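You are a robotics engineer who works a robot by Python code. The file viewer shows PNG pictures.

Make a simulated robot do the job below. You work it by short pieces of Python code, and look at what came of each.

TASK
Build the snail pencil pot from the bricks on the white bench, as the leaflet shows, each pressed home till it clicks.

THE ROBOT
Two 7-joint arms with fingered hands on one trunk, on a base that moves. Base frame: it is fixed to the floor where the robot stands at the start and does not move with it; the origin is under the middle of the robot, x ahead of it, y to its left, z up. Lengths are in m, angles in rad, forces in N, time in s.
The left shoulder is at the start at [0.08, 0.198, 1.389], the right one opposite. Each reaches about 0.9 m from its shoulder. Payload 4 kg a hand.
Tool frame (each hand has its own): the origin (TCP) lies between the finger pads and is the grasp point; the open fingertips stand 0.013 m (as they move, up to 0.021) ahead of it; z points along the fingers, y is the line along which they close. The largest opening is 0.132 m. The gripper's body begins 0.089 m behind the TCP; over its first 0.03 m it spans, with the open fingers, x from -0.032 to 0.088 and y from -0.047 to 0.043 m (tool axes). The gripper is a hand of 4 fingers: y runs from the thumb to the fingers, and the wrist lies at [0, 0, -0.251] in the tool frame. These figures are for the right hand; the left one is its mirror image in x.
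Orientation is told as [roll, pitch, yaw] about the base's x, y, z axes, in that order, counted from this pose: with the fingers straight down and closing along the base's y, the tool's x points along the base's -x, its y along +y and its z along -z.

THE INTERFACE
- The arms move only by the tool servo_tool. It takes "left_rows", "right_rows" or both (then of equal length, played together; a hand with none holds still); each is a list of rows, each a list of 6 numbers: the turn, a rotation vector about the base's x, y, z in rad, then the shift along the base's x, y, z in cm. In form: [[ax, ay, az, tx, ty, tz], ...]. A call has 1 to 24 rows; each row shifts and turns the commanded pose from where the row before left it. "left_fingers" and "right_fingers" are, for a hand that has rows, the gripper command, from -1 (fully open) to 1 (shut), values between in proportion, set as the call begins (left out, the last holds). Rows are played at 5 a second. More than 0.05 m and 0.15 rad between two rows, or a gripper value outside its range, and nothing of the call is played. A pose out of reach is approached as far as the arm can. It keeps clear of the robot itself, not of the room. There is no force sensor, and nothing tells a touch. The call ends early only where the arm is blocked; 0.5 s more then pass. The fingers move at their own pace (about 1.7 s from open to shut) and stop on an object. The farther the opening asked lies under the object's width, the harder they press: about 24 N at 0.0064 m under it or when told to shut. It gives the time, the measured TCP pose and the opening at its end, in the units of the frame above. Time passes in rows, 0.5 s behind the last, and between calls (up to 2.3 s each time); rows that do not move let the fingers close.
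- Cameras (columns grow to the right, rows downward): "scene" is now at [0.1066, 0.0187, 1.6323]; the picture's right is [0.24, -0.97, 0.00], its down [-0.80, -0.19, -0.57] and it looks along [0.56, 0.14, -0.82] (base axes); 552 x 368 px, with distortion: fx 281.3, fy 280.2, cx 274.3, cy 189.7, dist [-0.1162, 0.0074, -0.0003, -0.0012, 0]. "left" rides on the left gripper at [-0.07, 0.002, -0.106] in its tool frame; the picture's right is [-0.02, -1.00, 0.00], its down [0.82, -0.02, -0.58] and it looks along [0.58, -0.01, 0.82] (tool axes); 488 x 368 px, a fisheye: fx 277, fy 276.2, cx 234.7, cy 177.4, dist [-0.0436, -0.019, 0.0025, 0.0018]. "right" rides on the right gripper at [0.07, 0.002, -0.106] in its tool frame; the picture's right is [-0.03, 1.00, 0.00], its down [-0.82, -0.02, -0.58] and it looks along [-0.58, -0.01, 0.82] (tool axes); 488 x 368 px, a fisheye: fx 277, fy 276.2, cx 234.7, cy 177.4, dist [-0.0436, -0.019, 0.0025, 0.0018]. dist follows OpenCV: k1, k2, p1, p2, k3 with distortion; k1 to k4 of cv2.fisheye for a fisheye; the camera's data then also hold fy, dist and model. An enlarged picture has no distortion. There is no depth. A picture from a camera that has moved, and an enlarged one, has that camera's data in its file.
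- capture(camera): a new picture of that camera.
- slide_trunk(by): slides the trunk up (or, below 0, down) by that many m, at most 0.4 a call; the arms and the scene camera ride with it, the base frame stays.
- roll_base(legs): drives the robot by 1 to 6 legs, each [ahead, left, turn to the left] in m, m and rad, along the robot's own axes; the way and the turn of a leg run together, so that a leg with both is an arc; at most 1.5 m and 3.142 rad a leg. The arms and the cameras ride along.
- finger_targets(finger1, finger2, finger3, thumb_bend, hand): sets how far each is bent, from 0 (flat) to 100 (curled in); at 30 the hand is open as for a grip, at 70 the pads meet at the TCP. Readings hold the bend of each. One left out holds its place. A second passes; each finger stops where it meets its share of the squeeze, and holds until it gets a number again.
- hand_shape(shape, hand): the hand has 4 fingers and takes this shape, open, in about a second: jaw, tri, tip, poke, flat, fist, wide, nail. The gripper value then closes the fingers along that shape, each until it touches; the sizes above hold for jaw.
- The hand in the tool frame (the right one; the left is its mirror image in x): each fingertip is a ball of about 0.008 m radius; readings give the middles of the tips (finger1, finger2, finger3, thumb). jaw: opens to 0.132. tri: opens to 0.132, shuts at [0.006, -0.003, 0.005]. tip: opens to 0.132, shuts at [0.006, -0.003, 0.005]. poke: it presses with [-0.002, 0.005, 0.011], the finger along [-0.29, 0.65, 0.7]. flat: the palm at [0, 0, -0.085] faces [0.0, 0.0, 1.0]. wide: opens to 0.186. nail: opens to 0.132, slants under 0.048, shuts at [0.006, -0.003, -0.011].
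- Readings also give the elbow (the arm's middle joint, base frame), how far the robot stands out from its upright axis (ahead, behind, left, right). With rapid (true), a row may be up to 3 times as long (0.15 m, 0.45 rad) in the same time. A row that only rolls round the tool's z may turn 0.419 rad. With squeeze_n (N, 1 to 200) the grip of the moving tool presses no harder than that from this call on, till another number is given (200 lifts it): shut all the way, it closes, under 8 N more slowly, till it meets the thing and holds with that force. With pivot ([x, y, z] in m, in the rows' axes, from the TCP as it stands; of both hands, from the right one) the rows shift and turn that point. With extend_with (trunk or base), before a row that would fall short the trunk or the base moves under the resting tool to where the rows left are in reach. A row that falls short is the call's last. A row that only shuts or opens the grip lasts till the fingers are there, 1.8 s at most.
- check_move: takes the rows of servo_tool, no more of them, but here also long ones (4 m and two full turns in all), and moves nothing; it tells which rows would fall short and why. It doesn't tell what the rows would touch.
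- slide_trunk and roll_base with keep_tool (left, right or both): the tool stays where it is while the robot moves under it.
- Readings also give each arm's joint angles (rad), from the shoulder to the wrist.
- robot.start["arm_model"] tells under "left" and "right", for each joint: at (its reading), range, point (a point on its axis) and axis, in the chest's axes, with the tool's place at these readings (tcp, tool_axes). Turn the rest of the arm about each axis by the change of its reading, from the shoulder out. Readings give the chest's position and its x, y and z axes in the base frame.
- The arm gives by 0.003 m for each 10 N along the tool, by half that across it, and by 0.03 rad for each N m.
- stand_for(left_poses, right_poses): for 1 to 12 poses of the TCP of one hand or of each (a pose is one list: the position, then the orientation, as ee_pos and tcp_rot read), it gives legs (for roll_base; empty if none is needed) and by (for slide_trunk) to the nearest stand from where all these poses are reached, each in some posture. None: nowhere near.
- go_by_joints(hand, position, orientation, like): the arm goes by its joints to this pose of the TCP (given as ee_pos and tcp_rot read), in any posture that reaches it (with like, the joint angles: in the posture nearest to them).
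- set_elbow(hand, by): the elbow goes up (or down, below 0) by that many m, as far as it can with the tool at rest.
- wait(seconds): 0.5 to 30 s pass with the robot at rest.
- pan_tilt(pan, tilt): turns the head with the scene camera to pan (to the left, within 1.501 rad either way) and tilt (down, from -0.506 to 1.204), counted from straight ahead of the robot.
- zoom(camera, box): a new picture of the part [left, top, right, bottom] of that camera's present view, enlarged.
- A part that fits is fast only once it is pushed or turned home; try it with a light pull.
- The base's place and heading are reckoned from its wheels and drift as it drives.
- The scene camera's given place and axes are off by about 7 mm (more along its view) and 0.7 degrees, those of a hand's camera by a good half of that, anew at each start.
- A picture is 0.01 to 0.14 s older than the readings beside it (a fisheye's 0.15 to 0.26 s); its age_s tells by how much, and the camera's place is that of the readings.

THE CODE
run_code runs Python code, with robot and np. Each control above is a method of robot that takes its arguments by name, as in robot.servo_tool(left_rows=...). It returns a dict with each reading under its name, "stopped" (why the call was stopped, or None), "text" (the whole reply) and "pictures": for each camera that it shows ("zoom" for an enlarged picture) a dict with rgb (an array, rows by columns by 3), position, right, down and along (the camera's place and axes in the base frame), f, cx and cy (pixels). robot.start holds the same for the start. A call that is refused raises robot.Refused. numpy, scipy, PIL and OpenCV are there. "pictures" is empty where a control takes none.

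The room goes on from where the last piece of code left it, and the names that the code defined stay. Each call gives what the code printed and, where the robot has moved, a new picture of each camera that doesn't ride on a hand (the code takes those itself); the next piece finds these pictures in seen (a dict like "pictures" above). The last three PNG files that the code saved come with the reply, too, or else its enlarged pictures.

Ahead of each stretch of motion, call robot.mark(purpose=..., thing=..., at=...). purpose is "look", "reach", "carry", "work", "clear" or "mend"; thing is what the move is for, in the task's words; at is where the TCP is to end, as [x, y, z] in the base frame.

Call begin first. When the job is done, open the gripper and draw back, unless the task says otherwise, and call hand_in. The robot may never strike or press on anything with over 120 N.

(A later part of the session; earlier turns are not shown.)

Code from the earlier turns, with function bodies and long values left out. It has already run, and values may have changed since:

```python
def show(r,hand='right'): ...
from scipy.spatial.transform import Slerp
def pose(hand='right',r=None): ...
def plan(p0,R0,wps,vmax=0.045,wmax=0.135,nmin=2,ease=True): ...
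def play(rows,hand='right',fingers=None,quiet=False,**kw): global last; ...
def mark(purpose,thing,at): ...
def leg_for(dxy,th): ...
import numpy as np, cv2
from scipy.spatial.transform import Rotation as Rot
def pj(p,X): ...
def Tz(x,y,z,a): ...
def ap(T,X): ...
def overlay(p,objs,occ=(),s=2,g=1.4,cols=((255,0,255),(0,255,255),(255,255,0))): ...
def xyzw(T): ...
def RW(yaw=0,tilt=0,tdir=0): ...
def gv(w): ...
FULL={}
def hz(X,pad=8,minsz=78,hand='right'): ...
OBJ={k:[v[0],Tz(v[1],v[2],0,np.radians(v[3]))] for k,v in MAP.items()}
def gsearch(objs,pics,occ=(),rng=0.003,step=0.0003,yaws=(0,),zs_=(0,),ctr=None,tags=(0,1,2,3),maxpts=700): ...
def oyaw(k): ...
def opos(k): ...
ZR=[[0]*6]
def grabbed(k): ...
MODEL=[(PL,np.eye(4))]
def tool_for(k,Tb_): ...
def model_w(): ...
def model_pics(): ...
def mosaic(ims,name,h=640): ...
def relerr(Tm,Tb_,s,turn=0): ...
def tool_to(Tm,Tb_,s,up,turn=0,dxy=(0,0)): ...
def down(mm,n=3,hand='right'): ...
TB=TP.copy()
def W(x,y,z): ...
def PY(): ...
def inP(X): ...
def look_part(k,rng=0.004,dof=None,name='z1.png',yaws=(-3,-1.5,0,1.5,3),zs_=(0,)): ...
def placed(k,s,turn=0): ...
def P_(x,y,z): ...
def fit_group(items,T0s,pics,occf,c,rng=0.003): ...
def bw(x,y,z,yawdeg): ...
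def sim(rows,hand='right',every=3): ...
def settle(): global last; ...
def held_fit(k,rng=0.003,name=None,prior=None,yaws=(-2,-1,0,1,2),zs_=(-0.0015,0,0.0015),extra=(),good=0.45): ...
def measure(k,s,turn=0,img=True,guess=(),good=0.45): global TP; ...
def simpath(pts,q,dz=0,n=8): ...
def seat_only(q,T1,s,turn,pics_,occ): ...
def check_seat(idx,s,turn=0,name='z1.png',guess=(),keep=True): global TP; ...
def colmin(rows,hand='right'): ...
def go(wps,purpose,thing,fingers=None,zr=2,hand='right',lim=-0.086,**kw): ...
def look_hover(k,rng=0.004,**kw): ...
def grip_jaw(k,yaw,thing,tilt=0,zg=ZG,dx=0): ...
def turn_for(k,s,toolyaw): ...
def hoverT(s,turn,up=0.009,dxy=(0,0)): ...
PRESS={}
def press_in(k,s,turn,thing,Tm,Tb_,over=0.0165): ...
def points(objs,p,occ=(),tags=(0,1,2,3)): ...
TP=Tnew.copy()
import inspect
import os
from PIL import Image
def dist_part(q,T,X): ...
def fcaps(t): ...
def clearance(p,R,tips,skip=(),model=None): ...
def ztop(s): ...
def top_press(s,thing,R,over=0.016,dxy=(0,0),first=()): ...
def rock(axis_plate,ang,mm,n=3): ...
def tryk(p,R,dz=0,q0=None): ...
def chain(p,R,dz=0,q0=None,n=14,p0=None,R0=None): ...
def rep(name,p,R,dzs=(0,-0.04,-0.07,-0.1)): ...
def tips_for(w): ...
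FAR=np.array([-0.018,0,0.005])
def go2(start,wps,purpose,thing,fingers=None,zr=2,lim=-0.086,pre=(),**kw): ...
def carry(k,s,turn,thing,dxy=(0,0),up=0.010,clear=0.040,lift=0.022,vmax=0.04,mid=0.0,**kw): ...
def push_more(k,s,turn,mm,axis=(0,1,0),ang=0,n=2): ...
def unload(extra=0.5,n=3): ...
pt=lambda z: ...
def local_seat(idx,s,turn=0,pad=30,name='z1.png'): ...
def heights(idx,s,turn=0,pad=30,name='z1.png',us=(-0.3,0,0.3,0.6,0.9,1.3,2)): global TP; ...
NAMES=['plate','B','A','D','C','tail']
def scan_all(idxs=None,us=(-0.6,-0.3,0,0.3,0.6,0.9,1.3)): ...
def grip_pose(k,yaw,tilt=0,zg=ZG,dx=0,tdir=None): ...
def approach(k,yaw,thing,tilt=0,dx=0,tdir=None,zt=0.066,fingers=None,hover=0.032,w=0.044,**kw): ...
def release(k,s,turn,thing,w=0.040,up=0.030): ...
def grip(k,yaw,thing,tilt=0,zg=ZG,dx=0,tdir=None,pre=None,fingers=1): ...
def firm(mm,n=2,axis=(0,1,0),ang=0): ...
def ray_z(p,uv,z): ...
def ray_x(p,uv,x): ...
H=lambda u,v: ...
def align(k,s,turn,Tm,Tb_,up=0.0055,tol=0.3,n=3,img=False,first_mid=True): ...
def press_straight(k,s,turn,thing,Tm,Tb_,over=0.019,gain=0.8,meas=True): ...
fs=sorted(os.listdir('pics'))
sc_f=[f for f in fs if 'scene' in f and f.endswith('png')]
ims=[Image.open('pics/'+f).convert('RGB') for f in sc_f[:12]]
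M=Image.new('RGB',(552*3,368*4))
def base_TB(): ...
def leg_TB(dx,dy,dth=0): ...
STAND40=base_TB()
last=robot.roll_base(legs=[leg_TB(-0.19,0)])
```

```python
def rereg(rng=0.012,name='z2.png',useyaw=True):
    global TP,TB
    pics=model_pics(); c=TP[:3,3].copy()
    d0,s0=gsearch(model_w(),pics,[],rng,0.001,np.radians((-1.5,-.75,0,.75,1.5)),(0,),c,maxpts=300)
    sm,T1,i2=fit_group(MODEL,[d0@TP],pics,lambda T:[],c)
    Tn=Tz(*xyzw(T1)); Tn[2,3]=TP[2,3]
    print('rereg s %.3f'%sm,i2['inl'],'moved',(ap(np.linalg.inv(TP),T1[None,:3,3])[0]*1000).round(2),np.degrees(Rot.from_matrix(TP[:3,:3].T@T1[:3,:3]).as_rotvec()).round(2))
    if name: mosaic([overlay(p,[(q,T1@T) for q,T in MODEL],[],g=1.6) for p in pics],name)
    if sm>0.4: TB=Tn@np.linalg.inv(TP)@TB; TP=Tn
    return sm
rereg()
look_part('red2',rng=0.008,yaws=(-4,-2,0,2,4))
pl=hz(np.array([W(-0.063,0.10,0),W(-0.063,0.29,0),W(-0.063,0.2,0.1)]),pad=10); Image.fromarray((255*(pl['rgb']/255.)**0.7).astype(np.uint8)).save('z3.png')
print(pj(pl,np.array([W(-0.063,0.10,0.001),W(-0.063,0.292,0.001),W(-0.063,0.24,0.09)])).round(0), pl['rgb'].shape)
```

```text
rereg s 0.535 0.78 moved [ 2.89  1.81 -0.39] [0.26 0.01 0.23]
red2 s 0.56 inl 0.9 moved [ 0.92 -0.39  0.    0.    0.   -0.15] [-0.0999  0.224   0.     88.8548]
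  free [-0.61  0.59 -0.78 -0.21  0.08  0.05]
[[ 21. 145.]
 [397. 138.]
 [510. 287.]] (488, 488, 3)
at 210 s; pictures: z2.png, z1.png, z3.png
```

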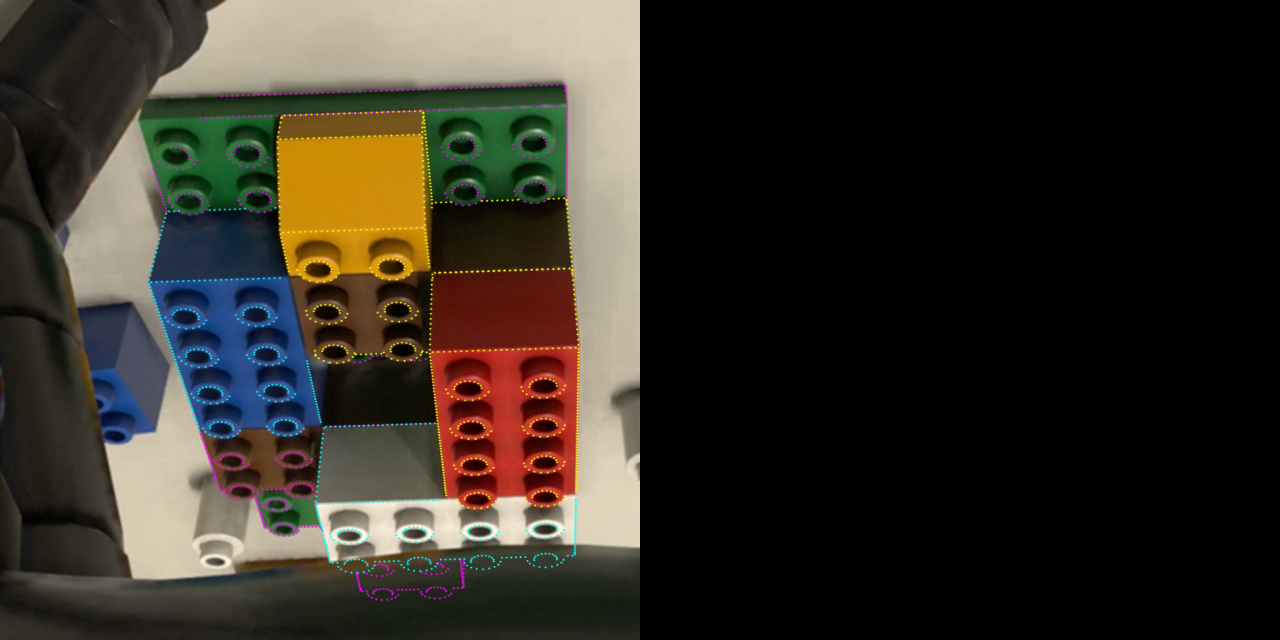

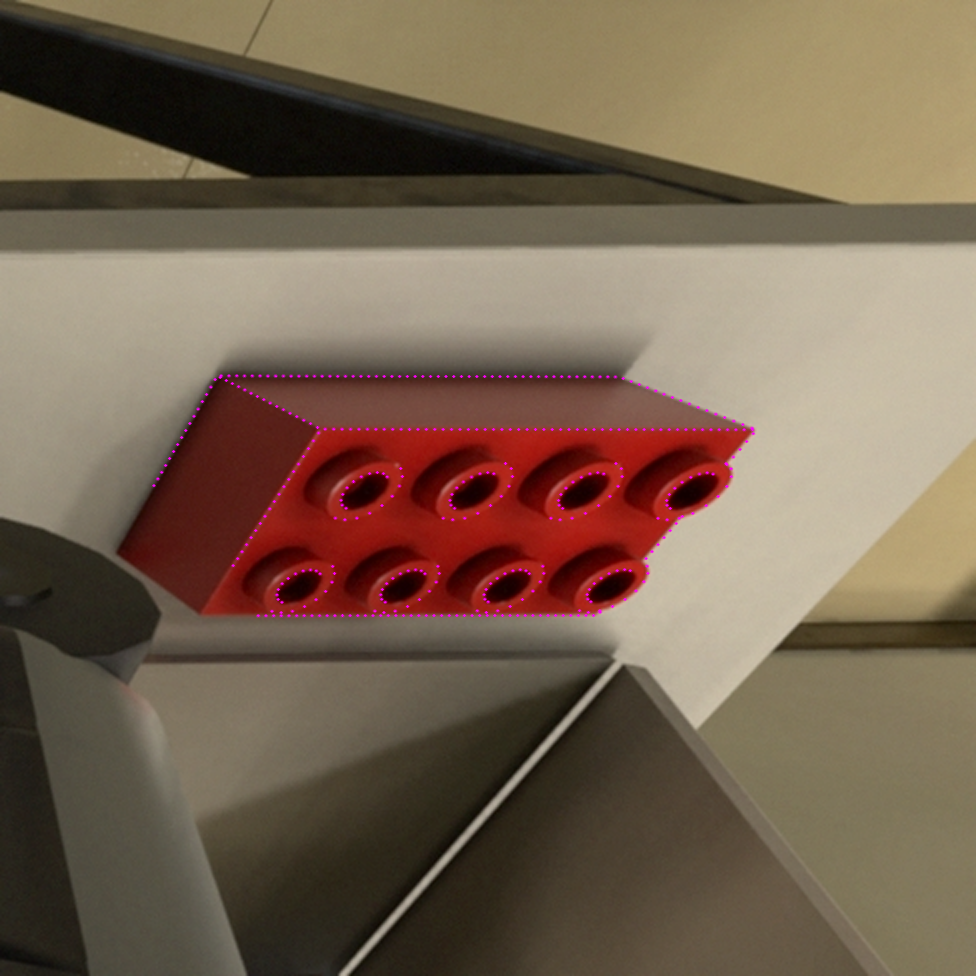

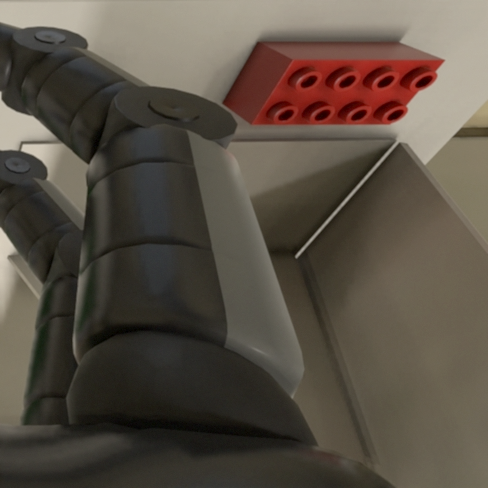

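```python
k='red2'; o=opos(k); yw=oyaw(k)-np.pi/2; Rg=RW(yw); pg=W(o[0]-0.001,o[1],0.0155)-Rg@FAR
print(inP(pg),clearance(pg,Rg,tips_for(0.078),skip=(k,)))
wps=[(W(-0.145,0.07,0.072),Rg),(W(-0.148,0.15,0.066),Rg),(W(-0.135,0.205,0.058),Rg),(pg+[0,0,0.033],Rg)]
p0,R0=pose(); sim(plan(p0,R0,wps),every=1)
if go(wps,'reach','red brick',fingers=gv(0.078)):
    look_hover(k)
    Image.fromarray(FULL[('right',last['time'])]['rgb']).resize((976,736)).save('r.png')
```

```text
[-0.1189  0.2244  0.0205] [('f1', 'dot1', np.float64(136.6)), ('f2', 'dot1', np.float64(131.3)), ('f3', 'dot1', np.float64(37.2)), ('th', 'dot1', np.float64(49.9))]
0 [-0.135  0.032  0.074] wrist [-0.136  0.029  0.325] [ 0.72 -0.42  0.76  1.6   2.15  2.53  0.54] 0.0 0.0 col -0.061
1 [-0.144  0.065  0.072] wrist [-0.144  0.065  0.323] [ 0.61 -0.43  0.74  1.63  2.13  2.53  0.67] 0.0 0.0 col -0.065
2 [-0.149  0.105  0.07 ] wrist [-0.149  0.105  0.321] [ 0.48 -0.41  0.7   1.65  2.13  2.53  0.8 ] 0.0 0.0 col -0.064
3 [-0.148  0.146  0.066] wrist [-0.148  0.146  0.317] [ 0.36 -0.35  0.66  1.63  2.14  2.53  0.92] 0.0 0.0 col -0.054
4 [-0.142  0.186  0.061] wrist [-0.142  0.186  0.312] [ 0.25 -0.26  0.61  1.57  2.16  2.5   1.05] 0.0 0.0 col -0.037
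5 [-0.13   0.212  0.056] wrist [-0.13   0.212  0.307] [ 0.21 -0.17  0.56  1.51  2.19  2.46  1.13] 0.0 0.0 col -0.021
6 [-0.119  0.224  0.053] wrist [-0.119  0.224  0.304] [ 0.19 -0.11  0.53  1.47  2.21  2.43  1.17] 0.0 0.0 col -0.010
rows 7 col -0.065 ikerr 0.0000 every row is in reach
t 212.3 pos [0.4283, 0.0129, 0.8516] rot [-0.002, 0.002, 1.093] open 0.0775 q [0.195, -0.103, 0.518, 1.48, 2.208, 2.433, 1.159] elbow [0.4407, -0.2877, 1.043] chest [0.2733, -0.4952, 1.3472] stopped None
red2 s 0.569 inl 0.98 moved [ 0.67  0.44 -0.95  0.    0.   -0.18] [-0.0993  0.2236 -0.0009 88.6781]
  free [-0.07 -0.04 -0.05 -0.16  0.3   0.06]
at 212 s; pictures: scene, z1.png, r.png
```

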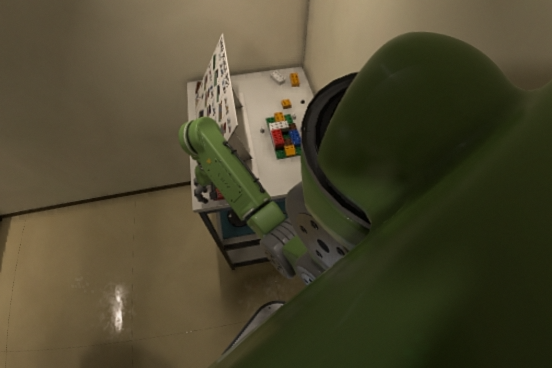

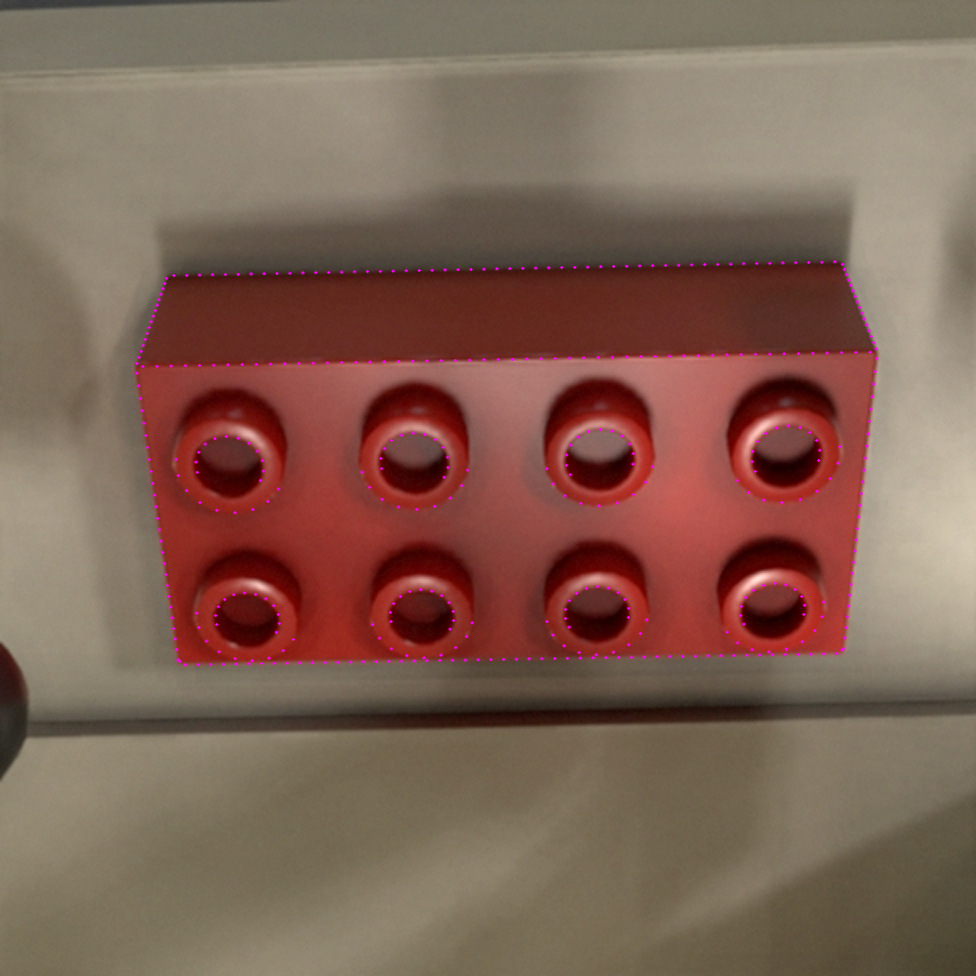

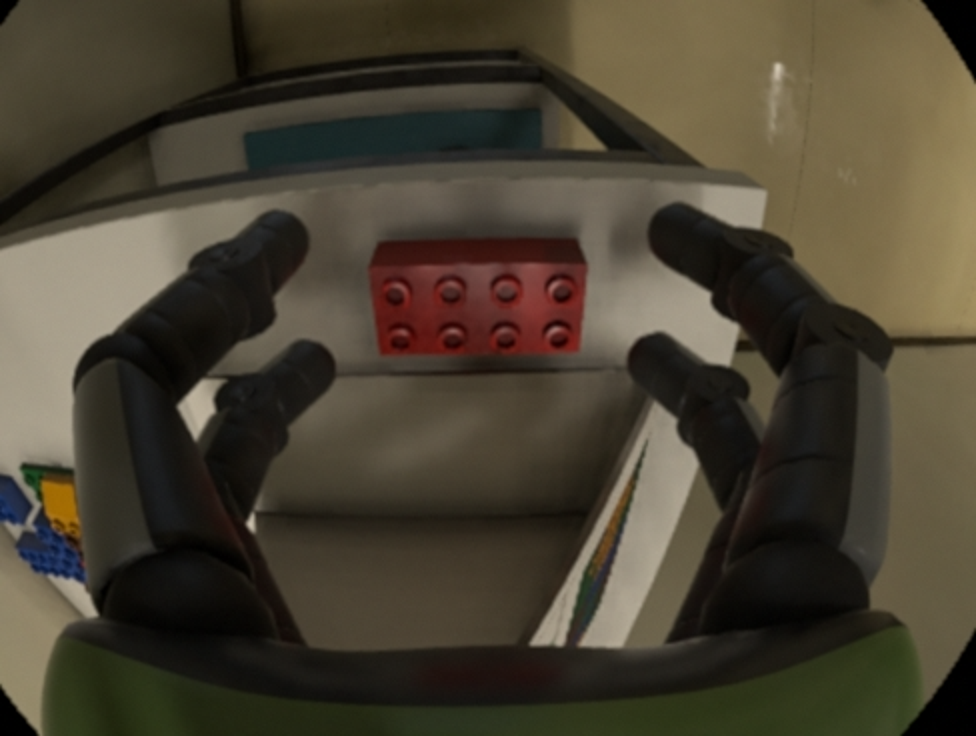

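```python
o=opos(k); yw=oyaw(k)-np.pi/2; Rg=RW(yw); pg=W(o[0],o[1],o[2]+0.0165)-Rg@FAR
if go([(pg+[0,0,0.014],Rg),(pg,Rg)],'reach','red brick',zr=0,vmax=0.016):
    play(ZR,fingers=gv(0.052),quiet=True); settle(); print('opening',last['right_opening'],last['right_fingertips']); grabbed(k); held_fit(k,name='z2.png')
```

```text
rows 3 col -0.007 ikerr 0.0000 every row is in reach
t 213.1 pos [0.4284, 0.0123, 0.8189] rot [-0.004, 0.002, 1.093] open 0.0775 q [0.195, -0.068, 0.419, 1.461, 2.311, 2.285, 1.262] elbow [0.4444, -0.2902, 1.0339] chest [0.2734, -0.4949, 1.3472] stopped None
opening 0.0539 [[0.0171, 0.0341, 0.0052], [-0.0177, 0.0368, 0.0046], [-0.0184, -0.0382, 0.006], [0.0191, -0.035, 0.0051]]
held red2 s 0.502 inl 0.98 rms 0.099 | in tool mm [-18.14   0.22  20.3 ] tilt 0.53
at 215 s; pictures: scene, z2.png
```

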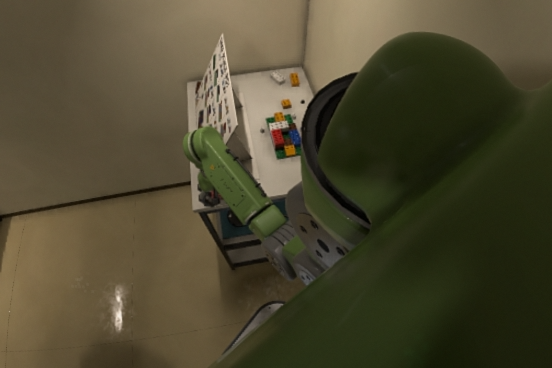

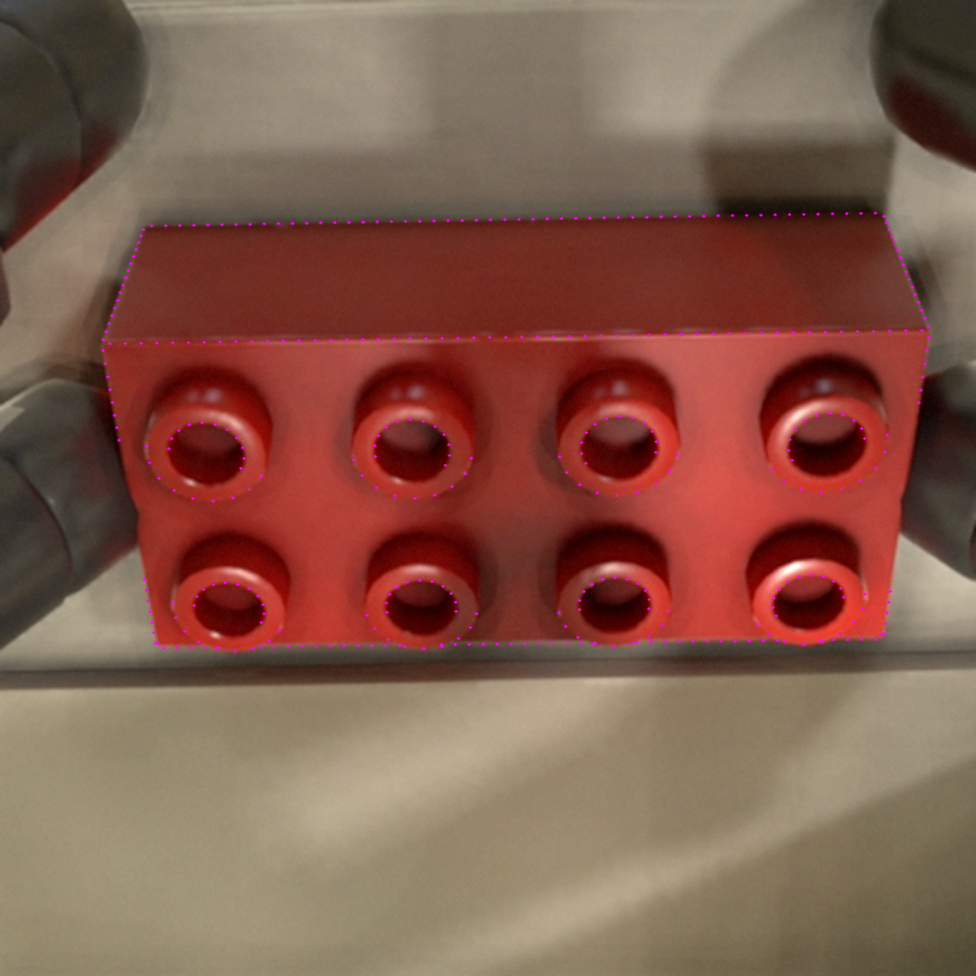

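```python
s='G'; turn=turn_for(k,s,90); print(turn)
pu,Ru=tool_for(k,hoverT(s,turn,0.031,(0,-0.008))); back=TB[:3,:3]@np.array([-0.186,0,0]); print(inP(pu),inP(pu+back))
p0,R0=pose(); Rs=Slerp([0,1],Rot.from_matrix([R0,Ru])); f=lambda t:Rs(t).as_matrix()
wps=[(p0+[0,0,0.02],R0),(W(-0.140,0.195,0.062),R0),(W(-0.149,0.13,0.072),f(0.08)),(W(-0.143,0.06,0.076),f(0.35)),(W(-0.12,-0.02,0.077),f(0.75)),(pu+back,Ru)]
sim(plan(p0,R0,wps),every=2)
if go(wps,'carry','red brick',zr=0):
    mark('carry','red brick',pu); b=base_TB(); print(b)
    last=robot.roll_base(legs=[leg_TB(STAND40[0]-b[0],STAND40[1]-b[1],STAND40[2]-b[2])]); show(last); print(base_TB(),inP(pose()[0]))
    Image.fromarray(robot.capture(camera='right')['pictures']['right']['rgb']).resize((976,736)).save('r.png')
```

```text
180
[ 0.0982 -0.0758  0.0769] [-0.0878 -0.0758  0.0769]
0 [-0.119  0.223  0.042] wrist [-0.119  0.224  0.293] [ 0.19 -0.09  0.48  1.48  2.25  2.38  1.2 ] 0.0 0.0 col -0.008
2 [-0.149  0.147  0.07 ] wrist [-0.149  0.148  0.321] [ 0.35 -0.36  0.69  1.61  2.13  2.53  0.83] 0.0 0.0 col -0.057
4 [-0.147  0.09   0.075] wrist [-0.148  0.091  0.326] [ 0.53 -0.46  0.8   1.6   2.14  2.51  0.42] 0.0 0.0 col -0.071
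6 [-0.141  0.052  0.076] wrist [-0.142  0.053  0.327] [ 0.65 -0.5   0.87  1.54  2.17  2.48  0.05] 0.0 0.0 col -0.072
8 [-0.134  0.018  0.077] wrist [-0.134  0.019  0.328] [ 0.76 -0.5   0.93  1.47  2.2   2.44 -0.31] 0.0 0.0 col -0.069
10 [-0.122 -0.016  0.077] wrist [-0.123 -0.014  0.328] [ 0.85 -0.48  0.98  1.38  2.23  2.4  -0.65] 0.0 0.0 col -0.061
12 [-0.102 -0.053  0.077] wrist [-0.104 -0.051  0.328] [ 0.95 -0.4   1.01  1.25  2.26  2.35 -0.99] 0.0 0.0 col -0.048
14 [-0.088 -0.076  0.077] wrist [-0.09  -0.074  0.328] [ 0.99 -0.33  1.01  1.16  2.29  2.32 -1.17] 0.0 0.0 col -0.039
rows 15 col -0.073 ikerr 0.0000 every row is in reach
t 218.8 pos [0.712, -0.0897, 0.8761] rot [0.005, 0.007, 2.713] open 0.0537 q [0.991, -0.307, 0.993, 1.161, 2.264, 2.342, -1.196] elbow [0.5014, -0.3101, 1.0804] chest [0.274, -0.4945, 1.3474] stopped None
(np.float64(-0.6450886639761427), np.float64(0.13838062583305583), np.float64(0.6972246221232206))
t 226.2 pos [0.7986, 0.0771, 0.8777] rot [0.003, 0.007, 2.71] open 0.0533 q [0.991, -0.311, 0.993, 1.166, 2.264, 2.342, -1.192] elbow [0.5902, -0.1432, 1.0807] chest [0.3601, -0.3286, 1.3467] stopped None
(np.float64(-0.45228781450518063), np.float64(0.13318423831138076), np.float64(0.6982246221232207)) [ 0.1022 -0.0802  0.0786]
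at 226 s; pictures: scene, r.png
```

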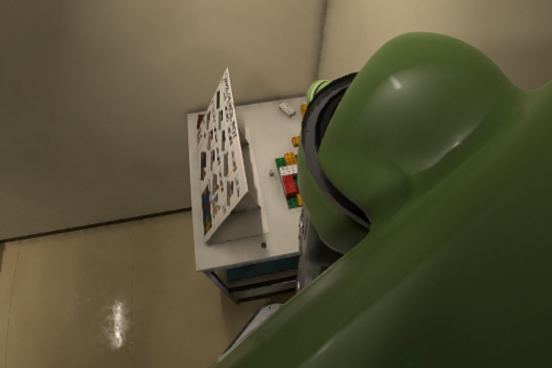

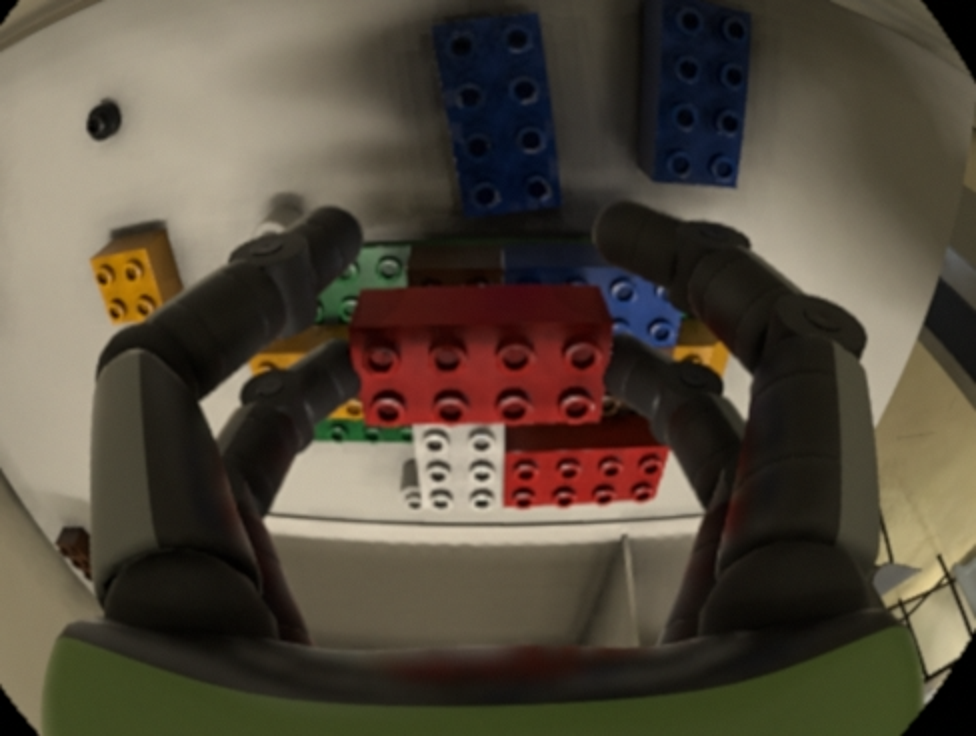

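```python
def rereg(rng=0.012,name='z2.png',occ=()):
    global TP,TB
    pics=model_pics(); c=TP[:3,3].copy()
    d0,s0=gsearch(model_w(),pics,list(occ),rng,0.001,np.radians((-1.5,-.75,0,.75,1.5)),(0,),c,maxpts=300)
    sm,T1,i2=fit_group(MODEL,[d0@TP],pics,lambda T:list(occ),c)
    Tn=Tz(*xyzw(T1)); Tn[2,3]=TP[2,3]
    print('rereg s %.3f'%sm,i2['inl'],'moved',(ap(np.linalg.inv(TP),T1[None,:3,3])[0]*1000).round(2),np.degrees(Rot.from_matrix(TP[:3,:3].T@T1[:3,:3]).as_rotvec()).round(2))
    if name: mosaic([overlay(p,[(q,T1@T) for q,T in MODEL],occ,g=1.6) for p in pics],name)
    if sm>0.4: TB=Tn@np.linalg.inv(TP)@TB; TP=Tn
    return sm,T1
p,Tb_=held_fit(k,rng=0.002,name=None); sm,Tm=rereg(occ=[(OBJ[k][0],Tb_)]); print(relerr(Tm,Tb_,s,turn))
if sm>0.42:
    t1=tool_to(Tm,Tb_,s,0.020,turn,(0,-0.004)); t2=tool_to(Tm,Tb_,s,0.0068,turn,(0,-0.0012))
    mark('carry','red brick',t2[0]); play(plan(*pose(),[t1,t2],vmax=0.012)+ZR*2)
    Tm,Tb_,pics=measure(k,s,turn)
```

```text
held red2 s 0.529 inl 0.96 rms 0.107 | in tool mm [-18.4    0.22  20.25] tilt 0.36
rereg s 0.515 0.85 moved [-4.24 -1.74  1.35] [ 0.22 -0.07 -0.24]
[  8.2  -10.27  31.66  -0.06   0.39   0.3 ]
t 227.4 pos [0.786, 0.0741, 0.8519] rot [-0.006, 0.012, 2.702] open 0.0533 q [0.976, -0.333, 0.922, 1.215, 2.325, 2.25, -1.105] elbow [0.5818, -0.1526, 1.0691] chest [0.3603, -0.3255, 1.347] stopped None
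held red2 s 0.549 inl 0.99 rms 0.093 | in tool mm [-17.98   0.32  19.79] tilt 0.42
model s 0.587 n 1237 inl 0.82 rms 0.133 moved [1.36 0.56 0.7 ] [ 0.14 -0.36  0.08]
off slot (plate axes) mm,deg [-0.88 -1.32  6.8  -0.56  0.36 -0.22]
at 227 s; pictures: scene, z1.png, z2.png
```

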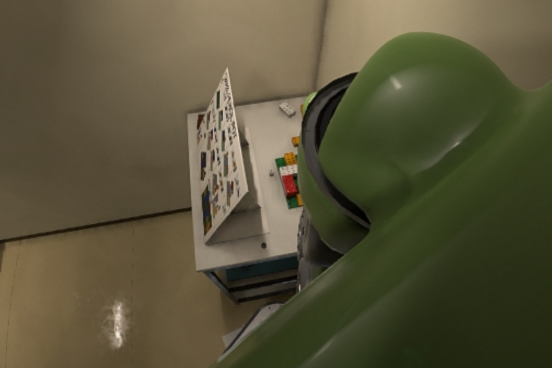

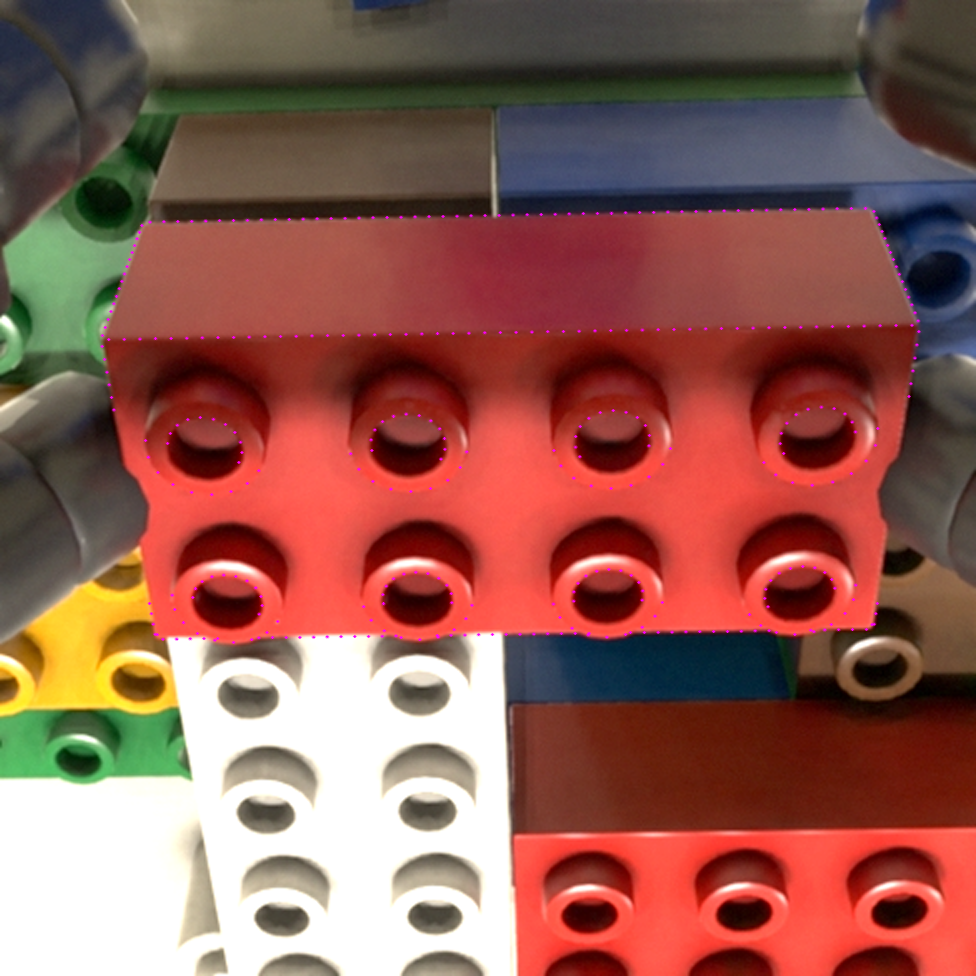

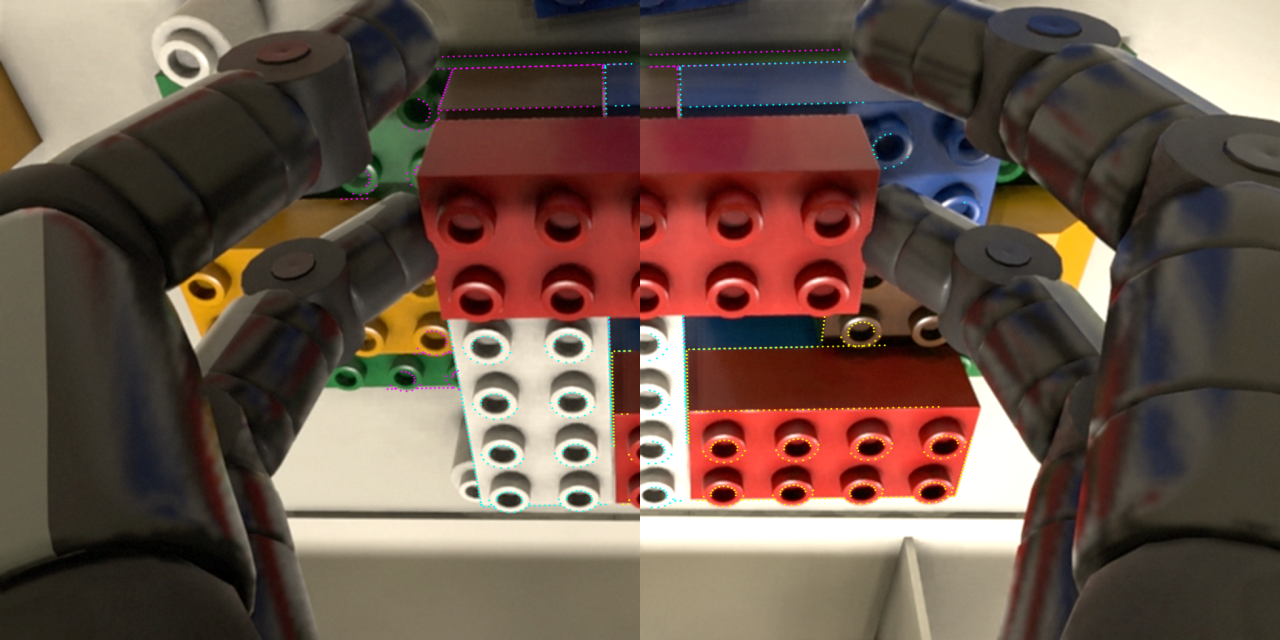

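```python
def align(k,s,turn,Tm,Tb_,up=0.0054,tol=0.42,n=2,img=False,thing=None,rtol=0.8):
    for i in range(n):
        e=relerr(Tm,Tb_,s,turn); rnd=OBJ[k][0].round
        if np.hypot(e[0],e[1])<tol and (rnd or abs(e[5])<rtol) and 4.2<e[2]<8: break
        d=(Tm[:3,:3]@np.array([-e[0],-e[1],0])+[0,0,up*1000-e[2]])/10
        rv=np.zeros(3) if rnd else Tm[:3,:3]@np.radians([-x if abs(x)>(1.0 if j<2 else 0.5) else 0 for j,x in enumerate(e[3:])])
        d=d-np.cross(rv,Tb_[:3,3]-pose()[0])*100
        rows=[[*map(float,rv.round(5)),*map(float,d.round(4))]] if abs(d[2])<0.3 else [[*map(float,rv.round(5)),float(d[0]),float(d[1]),float(d[2]/2)],[0,0,0,0,0,float(d[2]/2)]]
        play(rows+ZR*2,quiet=True); Tm,Tb_,pics=measure(k,s,turn,img=img)
    return Tm,Tb_
def ok_to_press(Tm,Tb_,s,turn,tol=0.55): e=relerr(Tm,Tb_,s,turn); return np.hypot(e[0],e[1])<tol and e[2]>4.0
Tm,Tb_=align(k,s,turn,Tm,Tb_,n=1)
if ok_to_press(Tm,Tb_,s,turn): Tm,Tb_=press_straight(k,s,turn,'red brick',Tm,Tb_,over=0.010)
```

```text
held red2 s 0.547 inl 0.98 rms 0.092 | in tool mm [-17.96   0.33  19.74] tilt 0.31
model s 0.590 n 1226 inl 0.83 rms 0.131 moved [ 0.34 -1.25  1.  ] [-0.02 -0.21  0.  ]
off slot (plate axes) mm,deg [-0.12 -0.36  5.49 -0.3   0.2  -0.21]
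t 230.2 pos [0.7856, 0.0755, 0.8451] rot [-0.012, 0.0, 2.705] open 0.0533 q [0.979, -0.311, 0.89, 1.204, 2.358, 2.218, -1.091] elbow [0.5796, -0.1515, 1.0662] chest [0.3576, -0.3301, 1.3479] stopped None
load about 32 N [[0.0171, 0.0341, 0.0052], [-0.0172, 0.0376, 0.0046], [-0.018, -0.0355, 0.0054], [0.0191, -0.035, 0.0051]]
held red2 s 0.540 inl 1.0 rms 0.098 | in tool mm [-17.75   0.62  17.67] tilt 0.58
model s 0.585 n 1233 inl 0.82 rms 0.133 moved [-0.42  1.   -0.09] [ 0.17 -0.22 -0.1 ]
off slot (plate axes) mm,deg [ 0.01 -0.11  3.14 -0.75  0.31  0.13]
  on studs: score 0.537 corner gaps mm [(32, -16, np.float64(2.69)), (32, -48, np.float64(3.06)), (-32, -16, np.float64(2.94)), (-32, -48, np.float64(3.31))]
at 230 s; pictures: scene, z1.png, z2.png
```

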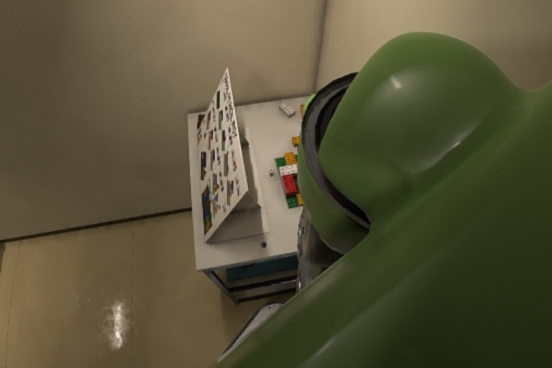

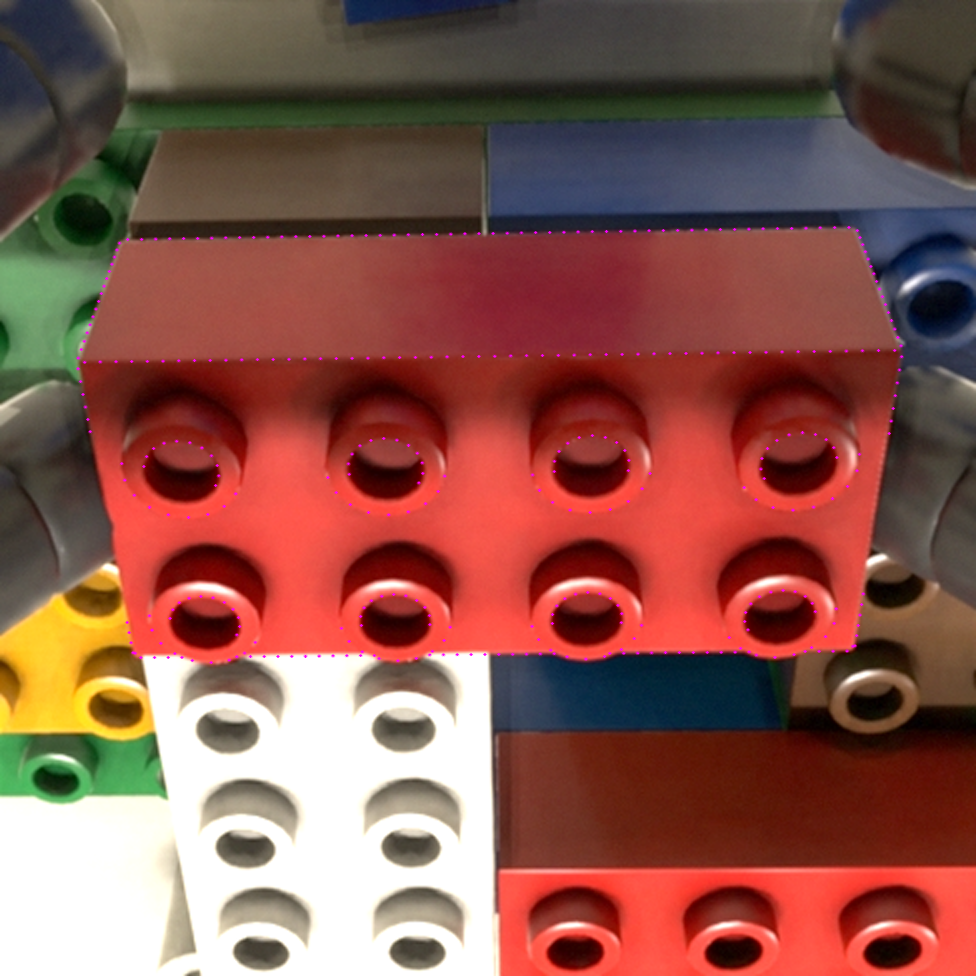

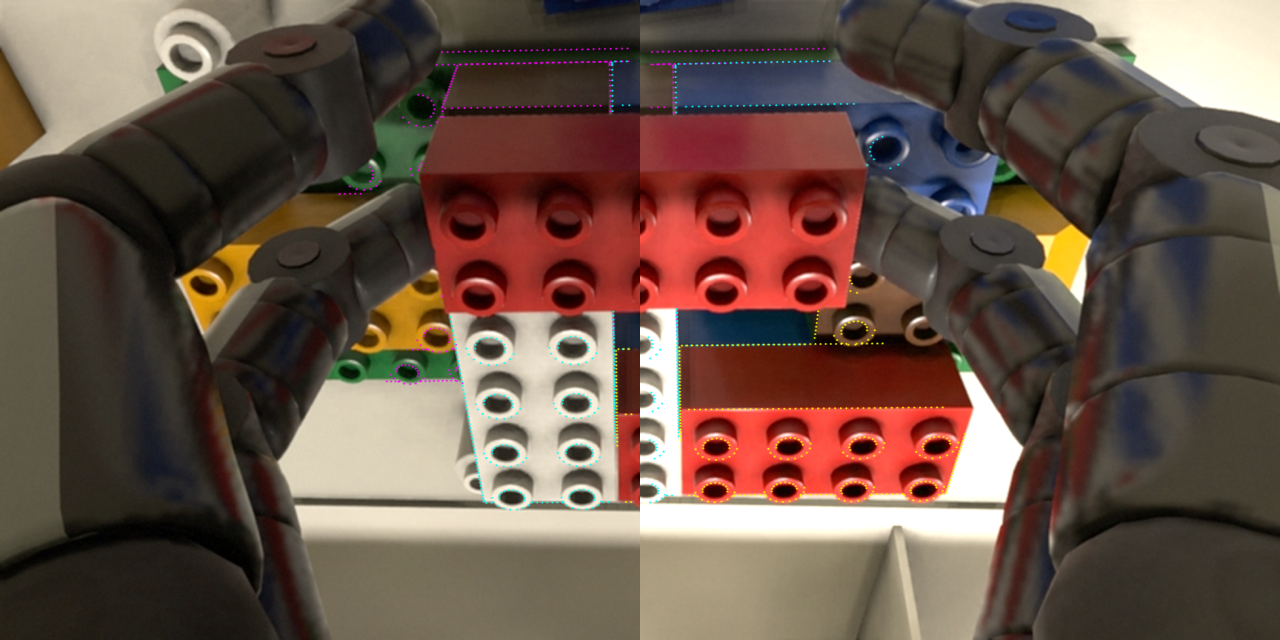

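```python
Tm,Tb_=push_more(k,s,turn,10,n=4)
```

```text
t 231.7 pos [0.7872, 0.0781, 0.8417] rot [-0.012, -0.007, 2.709] open 0.0536 q [0.983, -0.291, 0.873, 1.189, 2.374, 2.204, -1.087] elbow [0.587, -0.1472, 1.0661] chest [0.3576, -0.3319, 1.3467] stopped None
load 54 [[0.0171, 0.0341, 0.0052], [-0.0182, 0.0387, 0.0035], [-0.0178, -0.035, 0.0037], [0.0191, -0.035, 0.0051]]
held red2 s 0.518 inl 0.99 rms 0.086 | in tool mm [-18.15   1.81  16.44] tilt 0.53
model s 0.561 n 1128 inl 0.85 rms 0.135 moved [ 1.79 -0.19  0.92] [-0.07 -0.26  0.06]
off slot (plate axes) mm,deg [-0.06  0.12 -0.07  0.35  0.71  0.3 ]
  on studs: score 0.511 corner gaps mm [(32, -16, np.float64(-0.1)), (32, -48, np.float64(-0.32)), (-32, -16, np.float64(0.44)), (-32, -48, np.float64(0.22))]
at 232 s; pictures: scene, z1.png, z2.png
```

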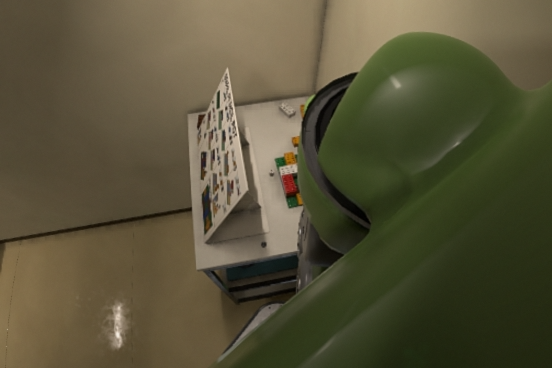

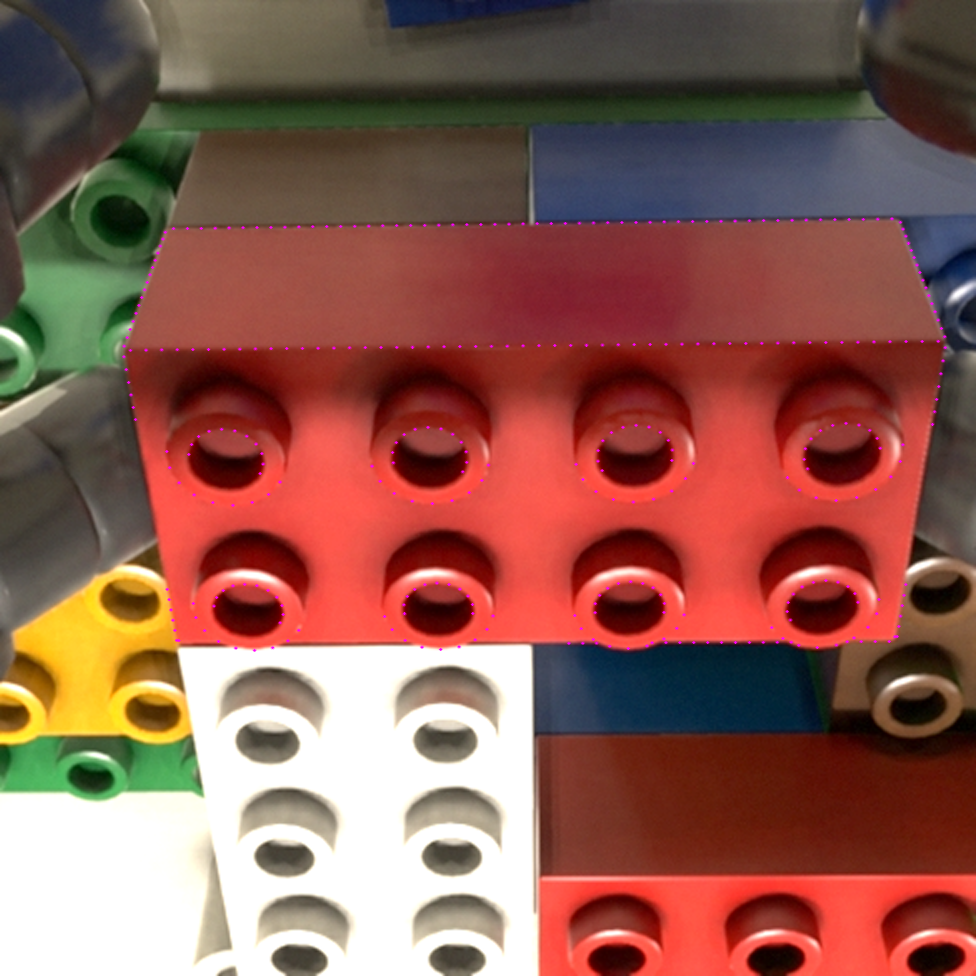

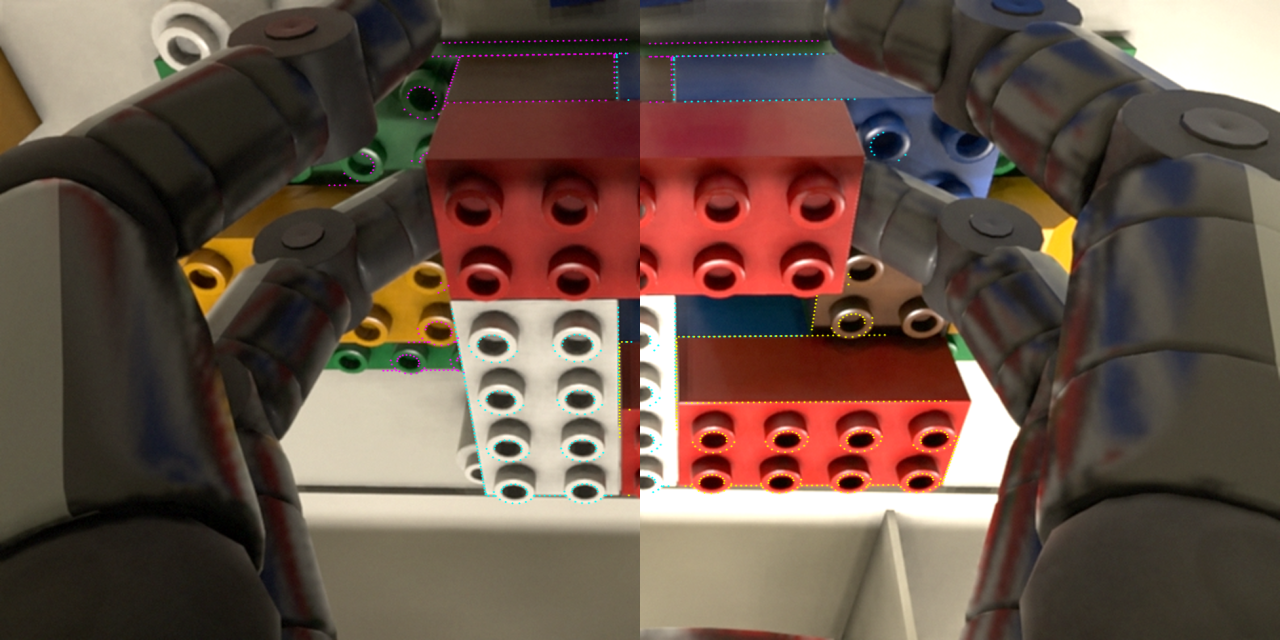

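```python
firm(4,2,(0,1,0),-0.015); print(last['right_fingertips'])
p0,R0=pose(); mark('clear','red brick',p0+[0,0,0.03])
play(rock((0,1,0),0.015,-(PRESS['defl']*1000+1.5),3),quiet=True); play(ZR,fingers=gv(0.076),quiet=True); t=np.array(last['right_fingertips']); print('tips y',t[:,1])
if np.abs(t[:,1]).min()<0.041: settle(); print(np.array(last['right_fingertips'])[:,1])
placed(k,s,turn); NAMES.append(s)
play(down(-10,1)+down(-20,1)+ZR*2); print(inP(pose()[0]))
T1,T,pics=check_seat(-1,s,turn); scan_all([len(MODEL)-1])
for k_ in ['blue2','blue3']: look_part(k_,name=None,rng=0.005)
```

```text
load 68 [0.3563, -0.3317, 1.3468]
[[0.0171, 0.0341, 0.0052], [-0.0183, 0.0378, 0.0032], [-0.0176, -0.0351, 0.0054], [0.0191, -0.035, 0.0051]]
tips y [ 0.0459  0.0468 -0.0458 -0.0463]
t 237.9 pos [0.7842, 0.0769, 0.8741] rot [-0.004, 0.005, 2.701] open 0.0759 q [0.972, -0.347, 0.986, 1.213, 2.271, 2.339, -1.161] elbow [0.5807, -0.151, 1.0752] chest [0.3599, -0.3267, 1.3466] stopped None
[ 0.1001 -0.0655  0.075 ]
seat G [ 0.06 -0.07  0.22  0.2   0.28  0.14] | score 0.587 nominal 0.573 | model 0.533 0.87 0.126 [-1.1   2.31  1.08] [ 0.05  0.06 -0.19]
  on studs: score 0.586 corner gaps mm [(32, -16, np.float64(-0.02)), (32, -48, np.float64(-0.15)), (-32, -16, np.float64(0.37)), (-32, -48, np.float64(0.23))]
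G peak -0.14 mm [0.51  0.54  0.541 0.513 0.458 0.392 0.313]
blue2 s 0.497 inl 0.97 moved [-1.64  3.93  0.    0.    0.   -0.17] [ 0.0367 -0.1261  0.     91.3978]
  free [-0.08 -0.06  0.12 -0.56  0.58 -0.06]
blue3 s 0.527 inl 0.96 moved [-1.45  4.16  0.    0.    0.    0.26] [ 0.1017 -0.1128  0.     99.0097]
  free [ 0.39 -0.34  1.15 -0.99 -0.53  0.06]
at 238 s; pictures: scene, z1.png
```

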